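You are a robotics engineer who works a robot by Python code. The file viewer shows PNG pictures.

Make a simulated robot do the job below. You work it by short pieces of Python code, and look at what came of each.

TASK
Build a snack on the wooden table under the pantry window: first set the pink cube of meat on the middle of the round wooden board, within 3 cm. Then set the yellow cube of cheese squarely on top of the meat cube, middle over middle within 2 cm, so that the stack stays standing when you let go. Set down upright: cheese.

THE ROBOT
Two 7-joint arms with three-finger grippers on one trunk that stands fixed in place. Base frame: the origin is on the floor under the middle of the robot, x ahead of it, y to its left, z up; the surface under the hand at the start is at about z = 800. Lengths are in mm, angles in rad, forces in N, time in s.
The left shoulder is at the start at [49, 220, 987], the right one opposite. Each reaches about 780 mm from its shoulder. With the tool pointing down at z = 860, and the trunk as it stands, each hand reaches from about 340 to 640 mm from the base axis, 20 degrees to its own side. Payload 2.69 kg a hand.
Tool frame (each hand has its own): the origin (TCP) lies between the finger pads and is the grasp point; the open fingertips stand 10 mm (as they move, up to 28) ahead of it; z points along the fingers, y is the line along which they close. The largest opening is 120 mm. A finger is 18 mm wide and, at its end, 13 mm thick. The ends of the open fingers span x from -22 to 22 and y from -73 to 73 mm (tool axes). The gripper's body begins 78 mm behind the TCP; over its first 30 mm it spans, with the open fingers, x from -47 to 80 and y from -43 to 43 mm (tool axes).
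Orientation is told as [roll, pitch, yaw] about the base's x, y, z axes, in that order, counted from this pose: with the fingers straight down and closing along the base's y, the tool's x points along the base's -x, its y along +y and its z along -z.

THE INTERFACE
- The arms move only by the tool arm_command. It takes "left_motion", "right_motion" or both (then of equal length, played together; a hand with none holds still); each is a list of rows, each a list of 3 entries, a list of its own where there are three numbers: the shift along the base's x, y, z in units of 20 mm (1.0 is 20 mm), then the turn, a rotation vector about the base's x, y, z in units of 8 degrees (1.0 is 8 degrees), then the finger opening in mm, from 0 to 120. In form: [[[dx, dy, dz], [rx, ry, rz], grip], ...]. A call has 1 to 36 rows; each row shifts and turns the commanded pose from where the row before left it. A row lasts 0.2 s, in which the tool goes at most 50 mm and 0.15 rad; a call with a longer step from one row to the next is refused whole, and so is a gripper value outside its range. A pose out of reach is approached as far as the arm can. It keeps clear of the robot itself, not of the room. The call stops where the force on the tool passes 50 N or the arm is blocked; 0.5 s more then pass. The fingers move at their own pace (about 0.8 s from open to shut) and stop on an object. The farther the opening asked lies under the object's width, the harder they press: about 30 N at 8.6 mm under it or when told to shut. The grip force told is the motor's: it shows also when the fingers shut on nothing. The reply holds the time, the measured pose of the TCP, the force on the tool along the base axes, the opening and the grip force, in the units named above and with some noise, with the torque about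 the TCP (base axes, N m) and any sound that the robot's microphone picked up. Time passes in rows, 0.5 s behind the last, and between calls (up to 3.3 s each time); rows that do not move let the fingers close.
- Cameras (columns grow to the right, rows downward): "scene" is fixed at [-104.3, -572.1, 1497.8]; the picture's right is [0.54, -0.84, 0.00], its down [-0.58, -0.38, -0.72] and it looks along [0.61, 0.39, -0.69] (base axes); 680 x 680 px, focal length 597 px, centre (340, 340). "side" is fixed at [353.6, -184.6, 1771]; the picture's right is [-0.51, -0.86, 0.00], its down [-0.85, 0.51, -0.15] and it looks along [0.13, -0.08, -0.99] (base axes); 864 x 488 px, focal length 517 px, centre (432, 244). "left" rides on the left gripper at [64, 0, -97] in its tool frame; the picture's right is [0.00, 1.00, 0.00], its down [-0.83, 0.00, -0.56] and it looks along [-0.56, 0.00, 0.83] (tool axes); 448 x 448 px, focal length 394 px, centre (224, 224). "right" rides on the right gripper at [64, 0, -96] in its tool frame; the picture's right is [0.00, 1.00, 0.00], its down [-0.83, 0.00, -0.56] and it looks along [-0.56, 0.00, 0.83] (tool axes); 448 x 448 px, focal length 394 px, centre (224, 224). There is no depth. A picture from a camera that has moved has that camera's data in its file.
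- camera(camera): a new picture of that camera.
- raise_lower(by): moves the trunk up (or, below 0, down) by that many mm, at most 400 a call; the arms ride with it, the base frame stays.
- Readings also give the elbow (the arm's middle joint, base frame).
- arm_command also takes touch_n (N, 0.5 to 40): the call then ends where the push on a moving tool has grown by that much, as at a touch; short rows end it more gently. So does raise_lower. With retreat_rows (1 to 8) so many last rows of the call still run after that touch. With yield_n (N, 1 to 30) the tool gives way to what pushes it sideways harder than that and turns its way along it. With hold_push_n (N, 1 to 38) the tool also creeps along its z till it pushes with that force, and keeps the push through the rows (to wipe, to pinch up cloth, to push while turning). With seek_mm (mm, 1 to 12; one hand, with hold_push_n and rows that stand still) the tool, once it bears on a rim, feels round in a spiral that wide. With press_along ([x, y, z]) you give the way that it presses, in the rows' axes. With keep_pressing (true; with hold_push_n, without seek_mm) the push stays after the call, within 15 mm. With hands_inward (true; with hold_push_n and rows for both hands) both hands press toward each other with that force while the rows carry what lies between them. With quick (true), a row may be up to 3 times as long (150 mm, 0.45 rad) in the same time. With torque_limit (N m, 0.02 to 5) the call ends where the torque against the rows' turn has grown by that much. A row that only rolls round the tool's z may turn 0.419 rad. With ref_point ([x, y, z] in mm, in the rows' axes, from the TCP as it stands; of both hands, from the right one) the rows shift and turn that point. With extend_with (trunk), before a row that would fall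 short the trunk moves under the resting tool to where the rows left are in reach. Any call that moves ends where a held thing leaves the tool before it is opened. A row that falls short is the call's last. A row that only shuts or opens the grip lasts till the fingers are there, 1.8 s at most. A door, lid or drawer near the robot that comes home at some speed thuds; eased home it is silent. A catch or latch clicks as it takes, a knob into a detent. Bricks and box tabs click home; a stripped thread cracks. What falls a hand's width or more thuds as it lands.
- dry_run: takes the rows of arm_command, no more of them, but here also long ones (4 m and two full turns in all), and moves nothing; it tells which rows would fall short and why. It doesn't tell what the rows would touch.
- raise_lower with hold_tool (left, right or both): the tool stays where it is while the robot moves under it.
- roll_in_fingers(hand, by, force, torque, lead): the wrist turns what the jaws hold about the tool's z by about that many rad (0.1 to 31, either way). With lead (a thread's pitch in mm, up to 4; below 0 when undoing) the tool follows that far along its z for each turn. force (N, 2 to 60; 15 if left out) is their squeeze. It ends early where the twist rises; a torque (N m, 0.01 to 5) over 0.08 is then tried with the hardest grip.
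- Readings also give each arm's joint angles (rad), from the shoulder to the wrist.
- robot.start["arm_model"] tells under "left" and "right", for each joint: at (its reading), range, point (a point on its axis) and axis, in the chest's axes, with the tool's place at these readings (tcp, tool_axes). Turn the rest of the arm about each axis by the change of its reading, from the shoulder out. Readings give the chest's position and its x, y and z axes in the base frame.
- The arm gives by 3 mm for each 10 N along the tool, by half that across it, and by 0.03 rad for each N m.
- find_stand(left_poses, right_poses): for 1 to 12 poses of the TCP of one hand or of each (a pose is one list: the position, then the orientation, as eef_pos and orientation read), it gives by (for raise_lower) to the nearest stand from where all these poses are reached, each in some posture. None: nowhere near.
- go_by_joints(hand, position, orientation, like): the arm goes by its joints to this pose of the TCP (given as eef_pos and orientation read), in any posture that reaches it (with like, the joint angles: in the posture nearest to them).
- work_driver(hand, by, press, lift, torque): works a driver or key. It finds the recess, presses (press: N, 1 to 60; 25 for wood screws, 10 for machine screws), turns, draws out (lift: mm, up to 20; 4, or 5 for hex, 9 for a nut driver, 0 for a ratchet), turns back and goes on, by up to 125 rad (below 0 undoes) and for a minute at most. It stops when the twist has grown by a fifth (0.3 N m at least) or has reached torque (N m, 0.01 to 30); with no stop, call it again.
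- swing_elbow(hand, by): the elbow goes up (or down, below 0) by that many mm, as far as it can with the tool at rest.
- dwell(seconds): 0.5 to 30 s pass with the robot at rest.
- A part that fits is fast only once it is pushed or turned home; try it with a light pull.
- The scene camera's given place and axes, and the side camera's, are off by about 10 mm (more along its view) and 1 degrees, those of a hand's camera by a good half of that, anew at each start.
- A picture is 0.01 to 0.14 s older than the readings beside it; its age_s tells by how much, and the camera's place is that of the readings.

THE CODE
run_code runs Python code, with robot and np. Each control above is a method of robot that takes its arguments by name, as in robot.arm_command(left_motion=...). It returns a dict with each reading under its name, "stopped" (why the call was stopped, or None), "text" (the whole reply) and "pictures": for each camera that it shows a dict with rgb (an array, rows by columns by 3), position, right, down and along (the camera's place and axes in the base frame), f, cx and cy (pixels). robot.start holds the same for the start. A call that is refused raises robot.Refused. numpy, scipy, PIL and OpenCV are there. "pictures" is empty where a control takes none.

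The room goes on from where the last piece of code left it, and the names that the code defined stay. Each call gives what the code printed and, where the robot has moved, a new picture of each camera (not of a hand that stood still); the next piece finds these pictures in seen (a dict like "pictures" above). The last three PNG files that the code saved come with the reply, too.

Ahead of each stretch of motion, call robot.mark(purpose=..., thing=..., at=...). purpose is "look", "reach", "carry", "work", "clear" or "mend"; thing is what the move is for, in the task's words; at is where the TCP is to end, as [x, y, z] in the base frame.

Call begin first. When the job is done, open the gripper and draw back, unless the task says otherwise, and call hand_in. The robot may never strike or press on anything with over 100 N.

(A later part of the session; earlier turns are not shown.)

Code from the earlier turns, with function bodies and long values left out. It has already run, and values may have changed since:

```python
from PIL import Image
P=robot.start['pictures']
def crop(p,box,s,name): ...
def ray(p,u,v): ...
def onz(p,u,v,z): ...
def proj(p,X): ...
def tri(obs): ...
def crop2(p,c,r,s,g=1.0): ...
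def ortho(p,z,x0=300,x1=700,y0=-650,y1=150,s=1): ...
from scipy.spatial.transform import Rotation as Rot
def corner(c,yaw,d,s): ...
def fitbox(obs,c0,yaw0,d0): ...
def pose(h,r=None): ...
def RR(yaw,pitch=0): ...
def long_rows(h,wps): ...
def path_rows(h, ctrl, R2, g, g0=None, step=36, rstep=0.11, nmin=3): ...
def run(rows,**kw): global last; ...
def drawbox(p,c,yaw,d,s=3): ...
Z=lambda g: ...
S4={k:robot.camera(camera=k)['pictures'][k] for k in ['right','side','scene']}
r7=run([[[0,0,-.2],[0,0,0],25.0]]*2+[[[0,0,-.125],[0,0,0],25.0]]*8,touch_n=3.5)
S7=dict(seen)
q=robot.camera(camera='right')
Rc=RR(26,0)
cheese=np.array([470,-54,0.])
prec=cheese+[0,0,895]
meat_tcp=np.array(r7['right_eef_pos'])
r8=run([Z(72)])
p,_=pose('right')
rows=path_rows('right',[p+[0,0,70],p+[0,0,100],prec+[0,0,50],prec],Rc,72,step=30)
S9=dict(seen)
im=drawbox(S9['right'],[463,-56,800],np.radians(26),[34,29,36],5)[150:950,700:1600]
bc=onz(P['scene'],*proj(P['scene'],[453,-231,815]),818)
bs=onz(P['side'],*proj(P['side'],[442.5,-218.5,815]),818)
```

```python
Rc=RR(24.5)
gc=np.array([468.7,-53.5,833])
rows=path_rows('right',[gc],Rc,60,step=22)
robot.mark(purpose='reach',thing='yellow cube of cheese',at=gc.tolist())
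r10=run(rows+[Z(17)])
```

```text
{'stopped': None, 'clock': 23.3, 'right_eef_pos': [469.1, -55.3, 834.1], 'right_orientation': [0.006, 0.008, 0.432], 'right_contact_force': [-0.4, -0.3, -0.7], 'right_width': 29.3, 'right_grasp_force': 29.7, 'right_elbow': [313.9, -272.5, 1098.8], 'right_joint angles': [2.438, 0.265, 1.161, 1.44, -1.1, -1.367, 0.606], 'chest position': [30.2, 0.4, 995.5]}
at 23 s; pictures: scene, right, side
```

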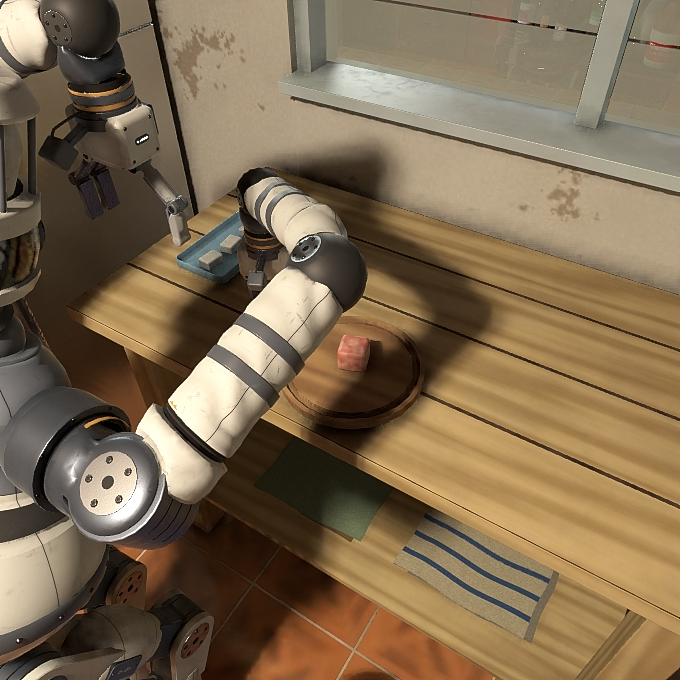

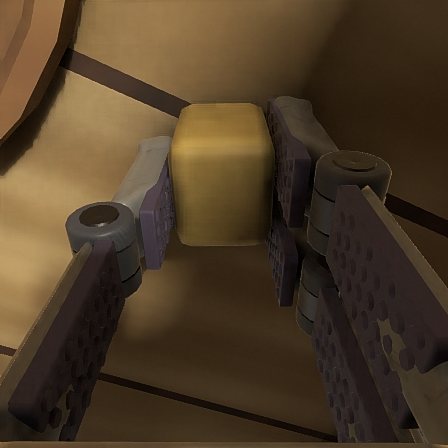

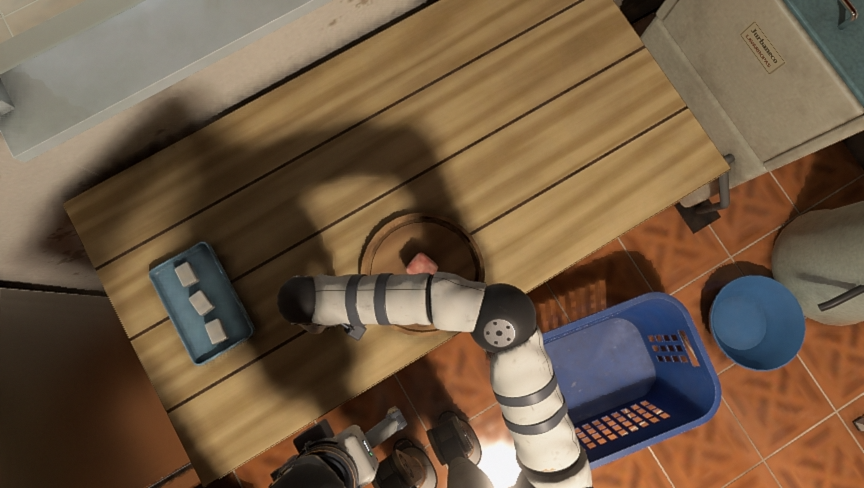

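```python
S10=dict(seen)
Rp=Rot.from_euler('z',20-np.degrees(0.432),degrees=True)*pose('right')[1]
p,_=pose('right')
rows=path_rows('right',[p+[0,0,85],[460,-120,950],[448,-225,955],[448,-225,914]],Rp,17,step=27)
print(np.round([p+20*np.sum([r[0] for r in rows[:i+1]],0) for i in range(len(rows))]).tolist())
d=robot.dry_run(right_motion=rows)['text'];print(len(rows),d)
if 'every row' in d:
    robot.mark(purpose='carry',thing='yellow cube of cheese',at=[448,-225,894])
    r11=run(rows)
```

```text
[[469.0, -55.0, 841.0], [469.0, -57.0, 854.0], [468.0, -61.0, 871.0], [467.0, -70.0, 890.0], [465.0, -85.0, 909.0], [462.0, -106.0, 923.0], [459.0, -130.0, 933.0], [456.0, -155.0, 939.0], [453.0, -179.0, 940.0], [451.0, -200.0, 938.0], [449.0, -216.0, 931.0], [448.0, -224.0, 921.0], [448.0, -225.0, 914.0]]
13 every row is in reach
{'stopped': None, 'clock': 26.3, 'right_eef_pos': [445.1, -221.8, 913.1], 'right_orientation': [0.005, 0.005, 0.346], 'right_contact_force': [0.4, 0.0, 0.0], 'right_width': 29.3, 'right_grasp_force': 30.0, 'right_elbow': [240.5, -396.4, 1116.7], 'right_joint angles': [2.649, 0.737, 1.145, 1.63, -1.101, -1.583, 0.449], 'chest position': [30.2, 0.3, 995.9]}
at 26 s; pictures: scene, right, side
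```

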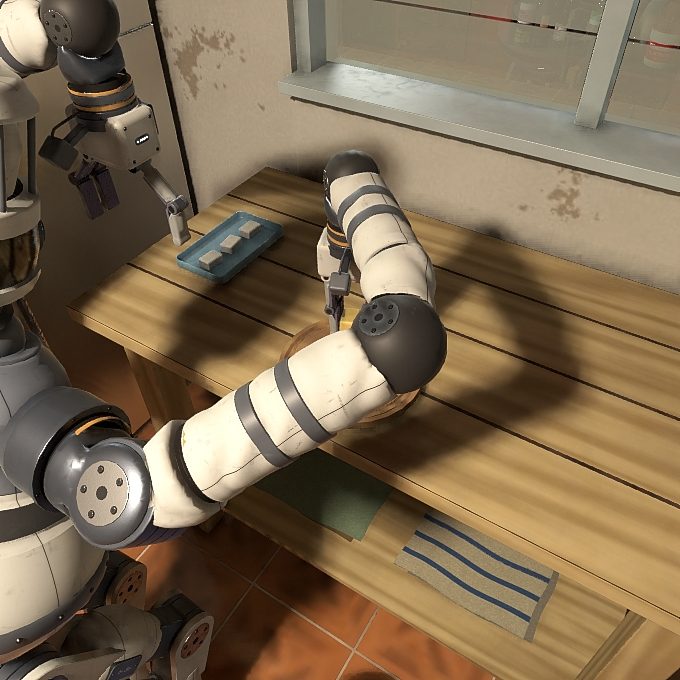

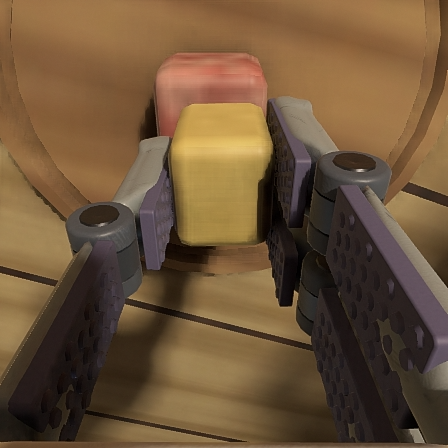

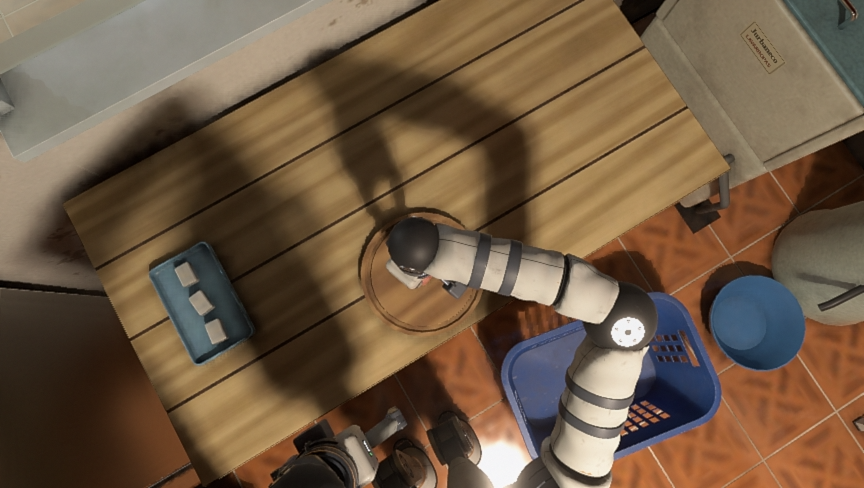

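```python
S11=dict(seen); pr=robot.camera(camera='right')['pictures']['right']
print(S11['right']['position'],pr['position'])
fw=RR(20).apply([1,0,0]); lf=RR(20).apply([0,1,0])
zb=800+913.1-834.1
mnear=onz(S11['right'],212,53,819.5); cnear=onz(S11['right'],222,103,zb+1); cfar=onz(S11['right'],222,245,zb+35)
print(mnear,cnear,cfar,(cfar-cnear)@fw)
mc=mnear+fw*20; cc=(cnear+cfar)/2
print(mc,cc,(mc-cc)@fw,(mc-cc)@lf)
a=drawbox(pr,[mc[0],mc[1],818.5],np.radians(20),[42,42,41],4);b=drawbox(pr,[cc[0],cc[1],zb],np.radians(20),[35,29.5,36],4)
Image.fromarray(np.maximum(a,b)[100:1100,450:1350]).save('a.png')
```

```text
[ 386.3 -244.9 1011.3] [ 386.3 -244.9 1011.3]
[ 420.25236411 -237.37909002  819.5       ] [ 423.02940659 -231.55167893  880.        ] [ 454.4271093  -220.15199156  914.        ] 33.403112253874795
[ 439.04621652 -230.53868715  819.5       ] [ 438.72825795 -225.85183525  897.        ] -1.3042144311807546 -4.512948387293244
at 26 s; pictures: a.png
```

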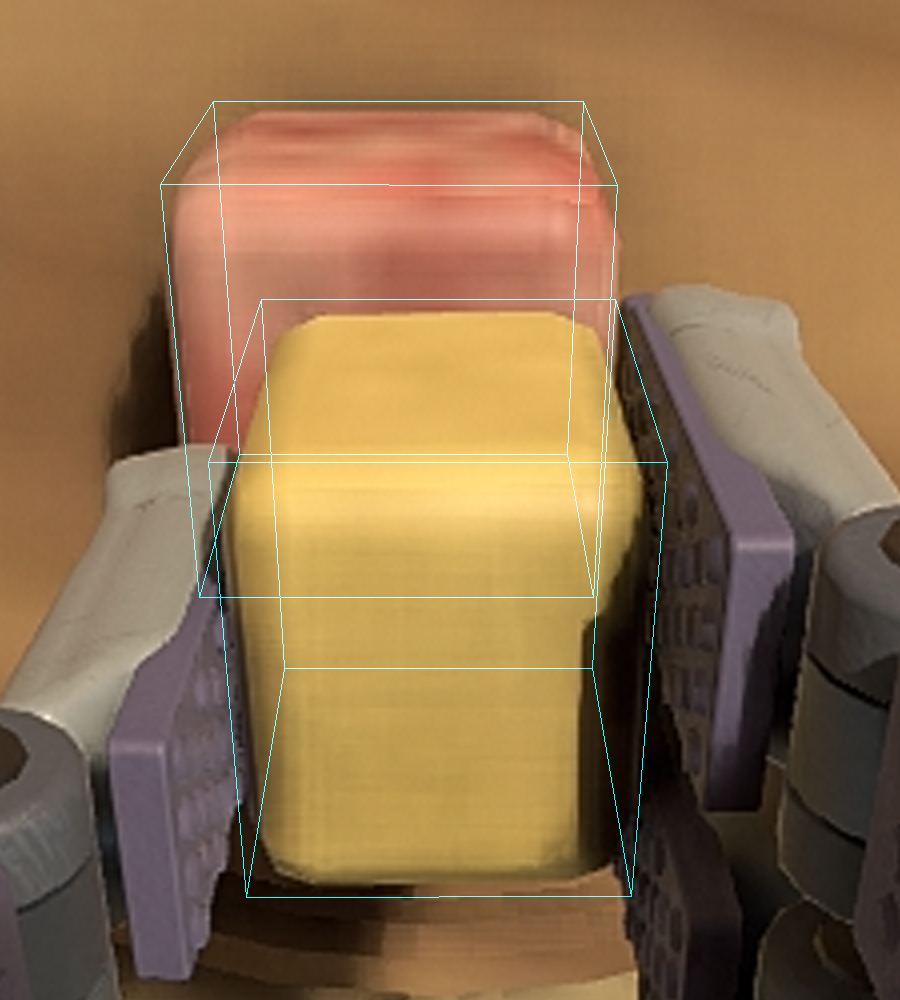

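```python
robot.mark(purpose='carry',thing='yellow cube of cheese',at=[445.5,-226.2,894])
r12=run([[[0.005,-4.3/60,-.22],[0,0,0],17.0]]*3+[[[0,0,-.1],[0,0,0],17.0]]*9,touch_n=3.0)
```

```text
{'stopped': "stopped in row 8 (right hand): the force on the tool changed by as much as was asked; the commanded pose now lies on the row's line, as far along as the tool got", 'clock': 28.5, 'right_eef_pos': [447.9, -226.0, 894.0], 'right_orientation': [0.006, 0.002, 0.346], 'right_contact_force': [-0.2, 0.6, 1.2], 'right_width': 29.3, 'right_grasp_force': 29.7, 'right_elbow': [239.6, -400.3, 1113.2], 'right_joint angles': [2.627, 0.756, 1.119, 1.656, -1.126, -1.539, 0.443], 'chest position': [30.1, 0.4, 995.9]}
at 28 s; pictures: scene, right, side
```

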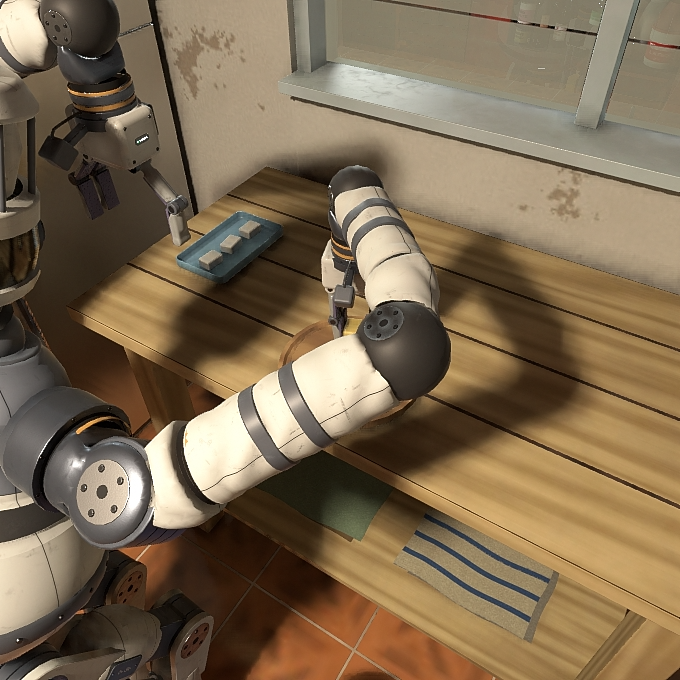

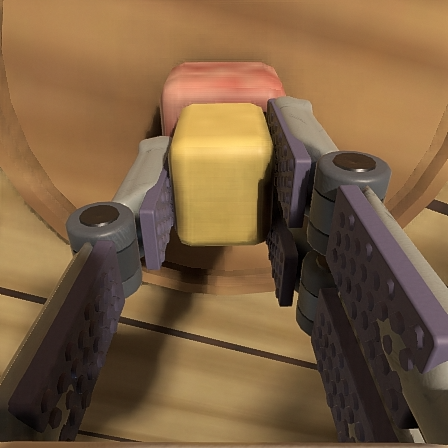

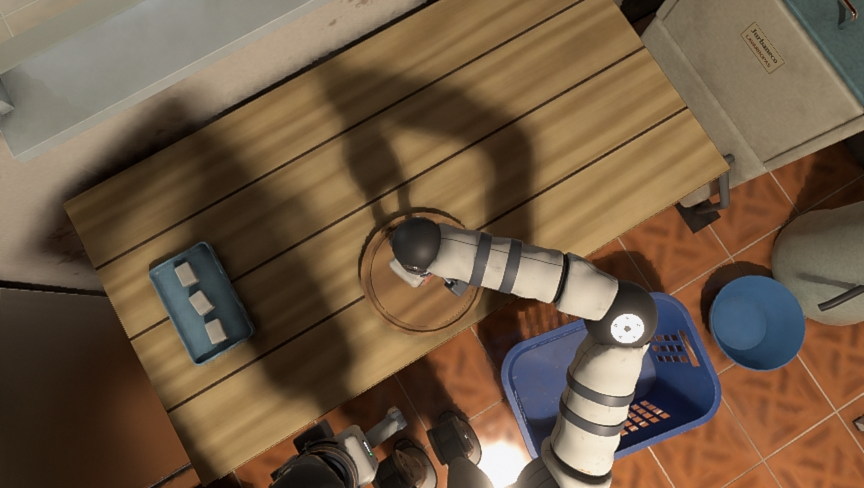

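```python
p,_=pose('right'); end=[420,-365,1015]
rows=path_rows('right',[p+[0,0,70],p+[0,0,100],p+[0,0,125],end],Rp,80,step=36)
print(np.round([p+20*np.sum([r[0] for r in rows[:i+1]],0) for i in range(len(rows))]).tolist())
d=robot.dry_run(right_motion=rows)['text'];print(d)
if 'every row' in d:
    robot.mark(purpose='clear',thing='yellow cube of cheese',at=end)
    r13=run([Z(80)])
    if r13['right_width']>65: r14=run(rows)
```

```text
[[448.0, -226.0, 904.0], [448.0, -226.0, 923.0], [448.0, -226.0, 949.0], [447.0, -231.0, 979.0], [443.0, -251.0, 1003.0], [437.0, -282.0, 1012.0], [431.0, -311.0, 1015.0], [426.0, -337.0, 1015.0], [422.0, -355.0, 1015.0], [420.0, -365.0, 1015.0]]
every row is in reach
{'stopped': None, 'clock': 29.4, 'right_eef_pos': [447.9, -226.1, 894.0], 'right_orientation': [0.006, 0.002, 0.346], 'right_contact_force': [-0.1, 0.2, -0.5], 'right_width': 80.0, 'right_grasp_force': 0.0, 'right_elbow': [239.6, -400.3, 1113.2], 'right_joint angles': [2.627, 0.756, 1.119, 1.655, -1.126, -1.539, 0.443], 'chest position': [30.1, 0.4, 995.9]}
{'stopped': None, 'clock': 31.8, 'right_eef_pos': [421.2, -364.1, 1014.6], 'right_orientation': [0.003, 0.005, 0.349], 'right_contact_force': [0.0, 0.4, -0.8], 'right_width': 80.0, 'right_grasp_force': 0.0, 'right_elbow': [183.6, -436.4, 1129.3], 'right_joint angles': [2.868, 0.922, 1.122, 1.358, -1.131, -1.941, 0.054], 'chest position': [30.0, 0.4, 996.1]}
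at 32 s; pictures: scene, right, side
```

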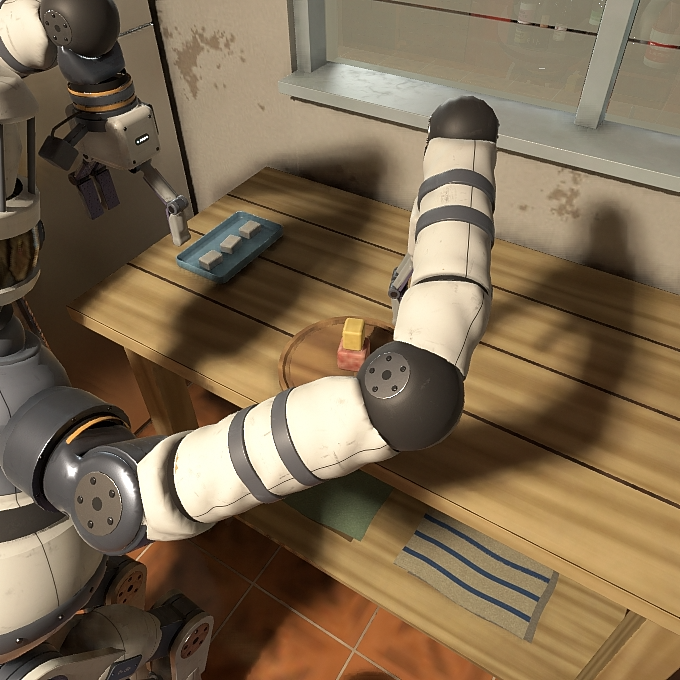

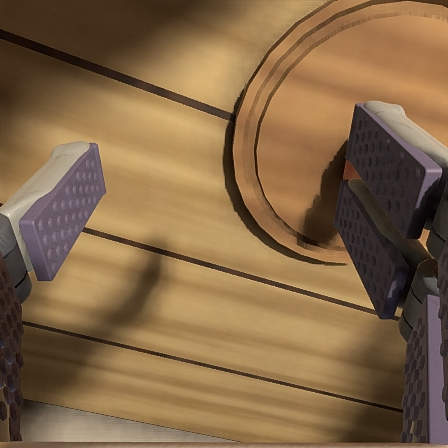

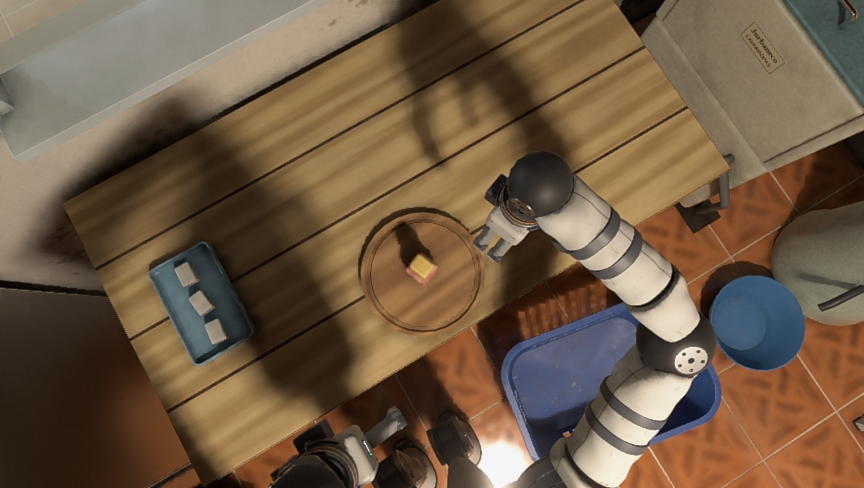

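```python
F={k:robot.camera(camera=k)['pictures'][k] for k in ['side','scene','left']}
Image.fromarray(np.hstack([crop2(F['side'],(422,271),70,6),crop2(F['scene'],(352,350),42,10)])).save('a.png')
Image.fromarray(F['left']['rgb']).resize((896,896),Image.BICUBIC).save('b.png')
b=onz(F['side'],422.5,273.5,818);mm=onz(F['side'],422,269,845);ch=onz(F['side'],422,265.5,893)
print(b,mm,ch,np.linalg.norm((mm-b)[:2]),np.linalg.norm((ch-mm)[:2]))
```

```text
[ 441.5563587  -216.93583179  818.        ] [ 446.49881891 -219.4077884   845.        ] [ 446.83724549 -220.67713583  893.        ] 5.526163436404888 1.3136877225501757
at 32 s; pictures: a.png, b.png
```

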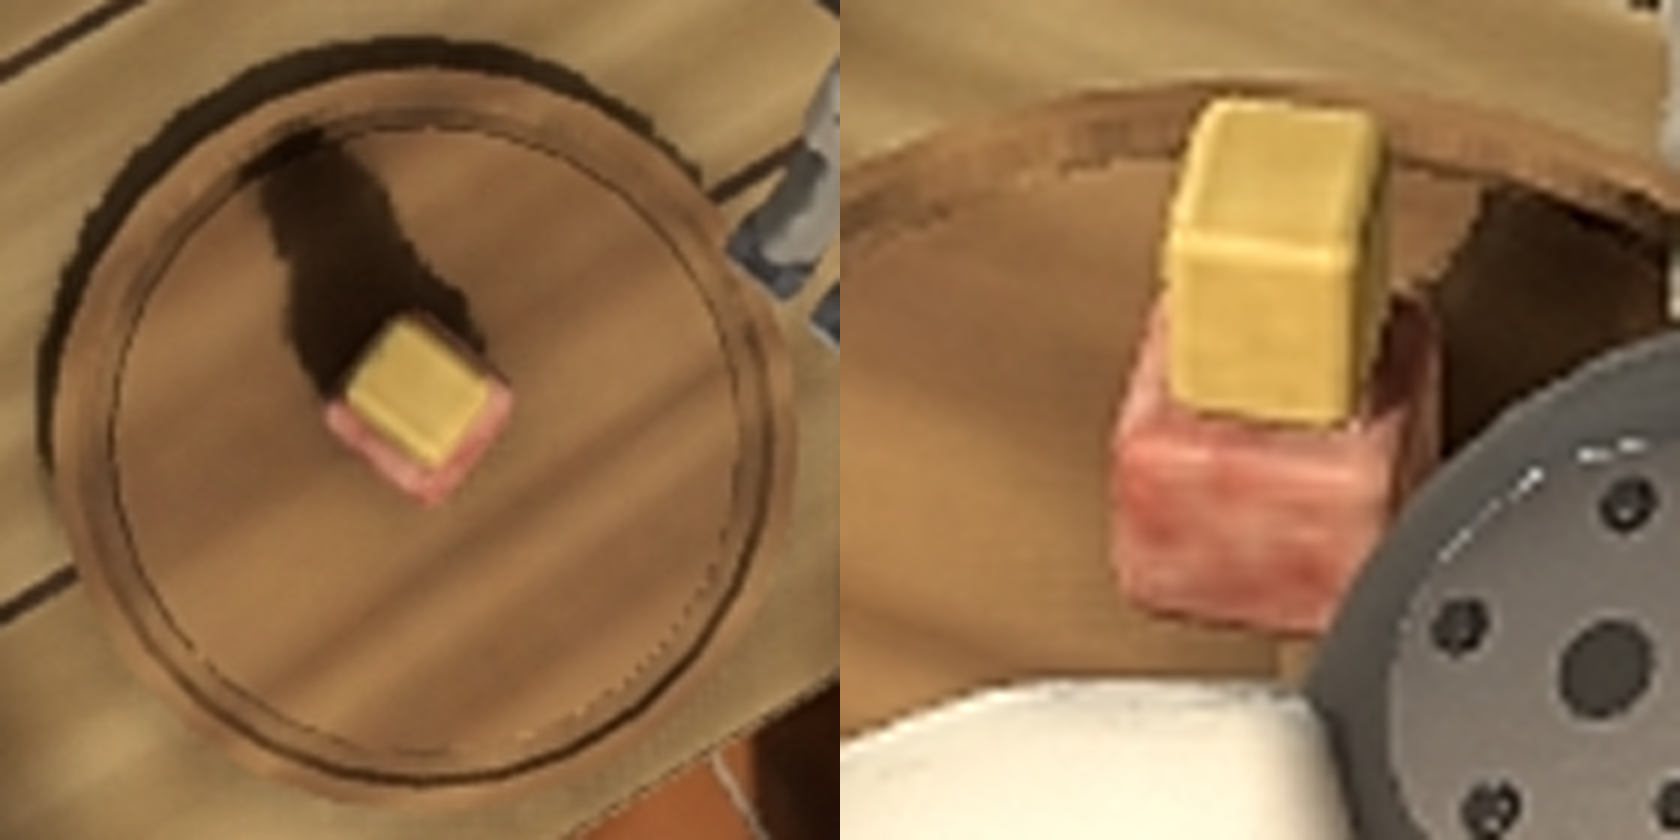

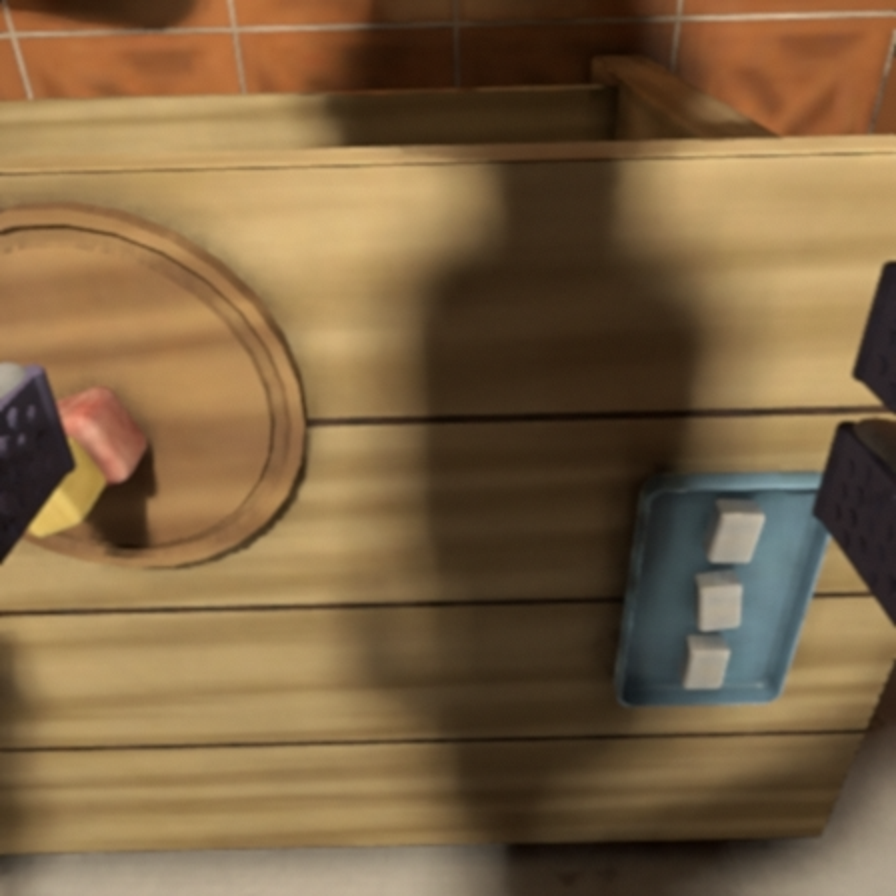

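Request:
hand_in()

```text
Handed in.
```

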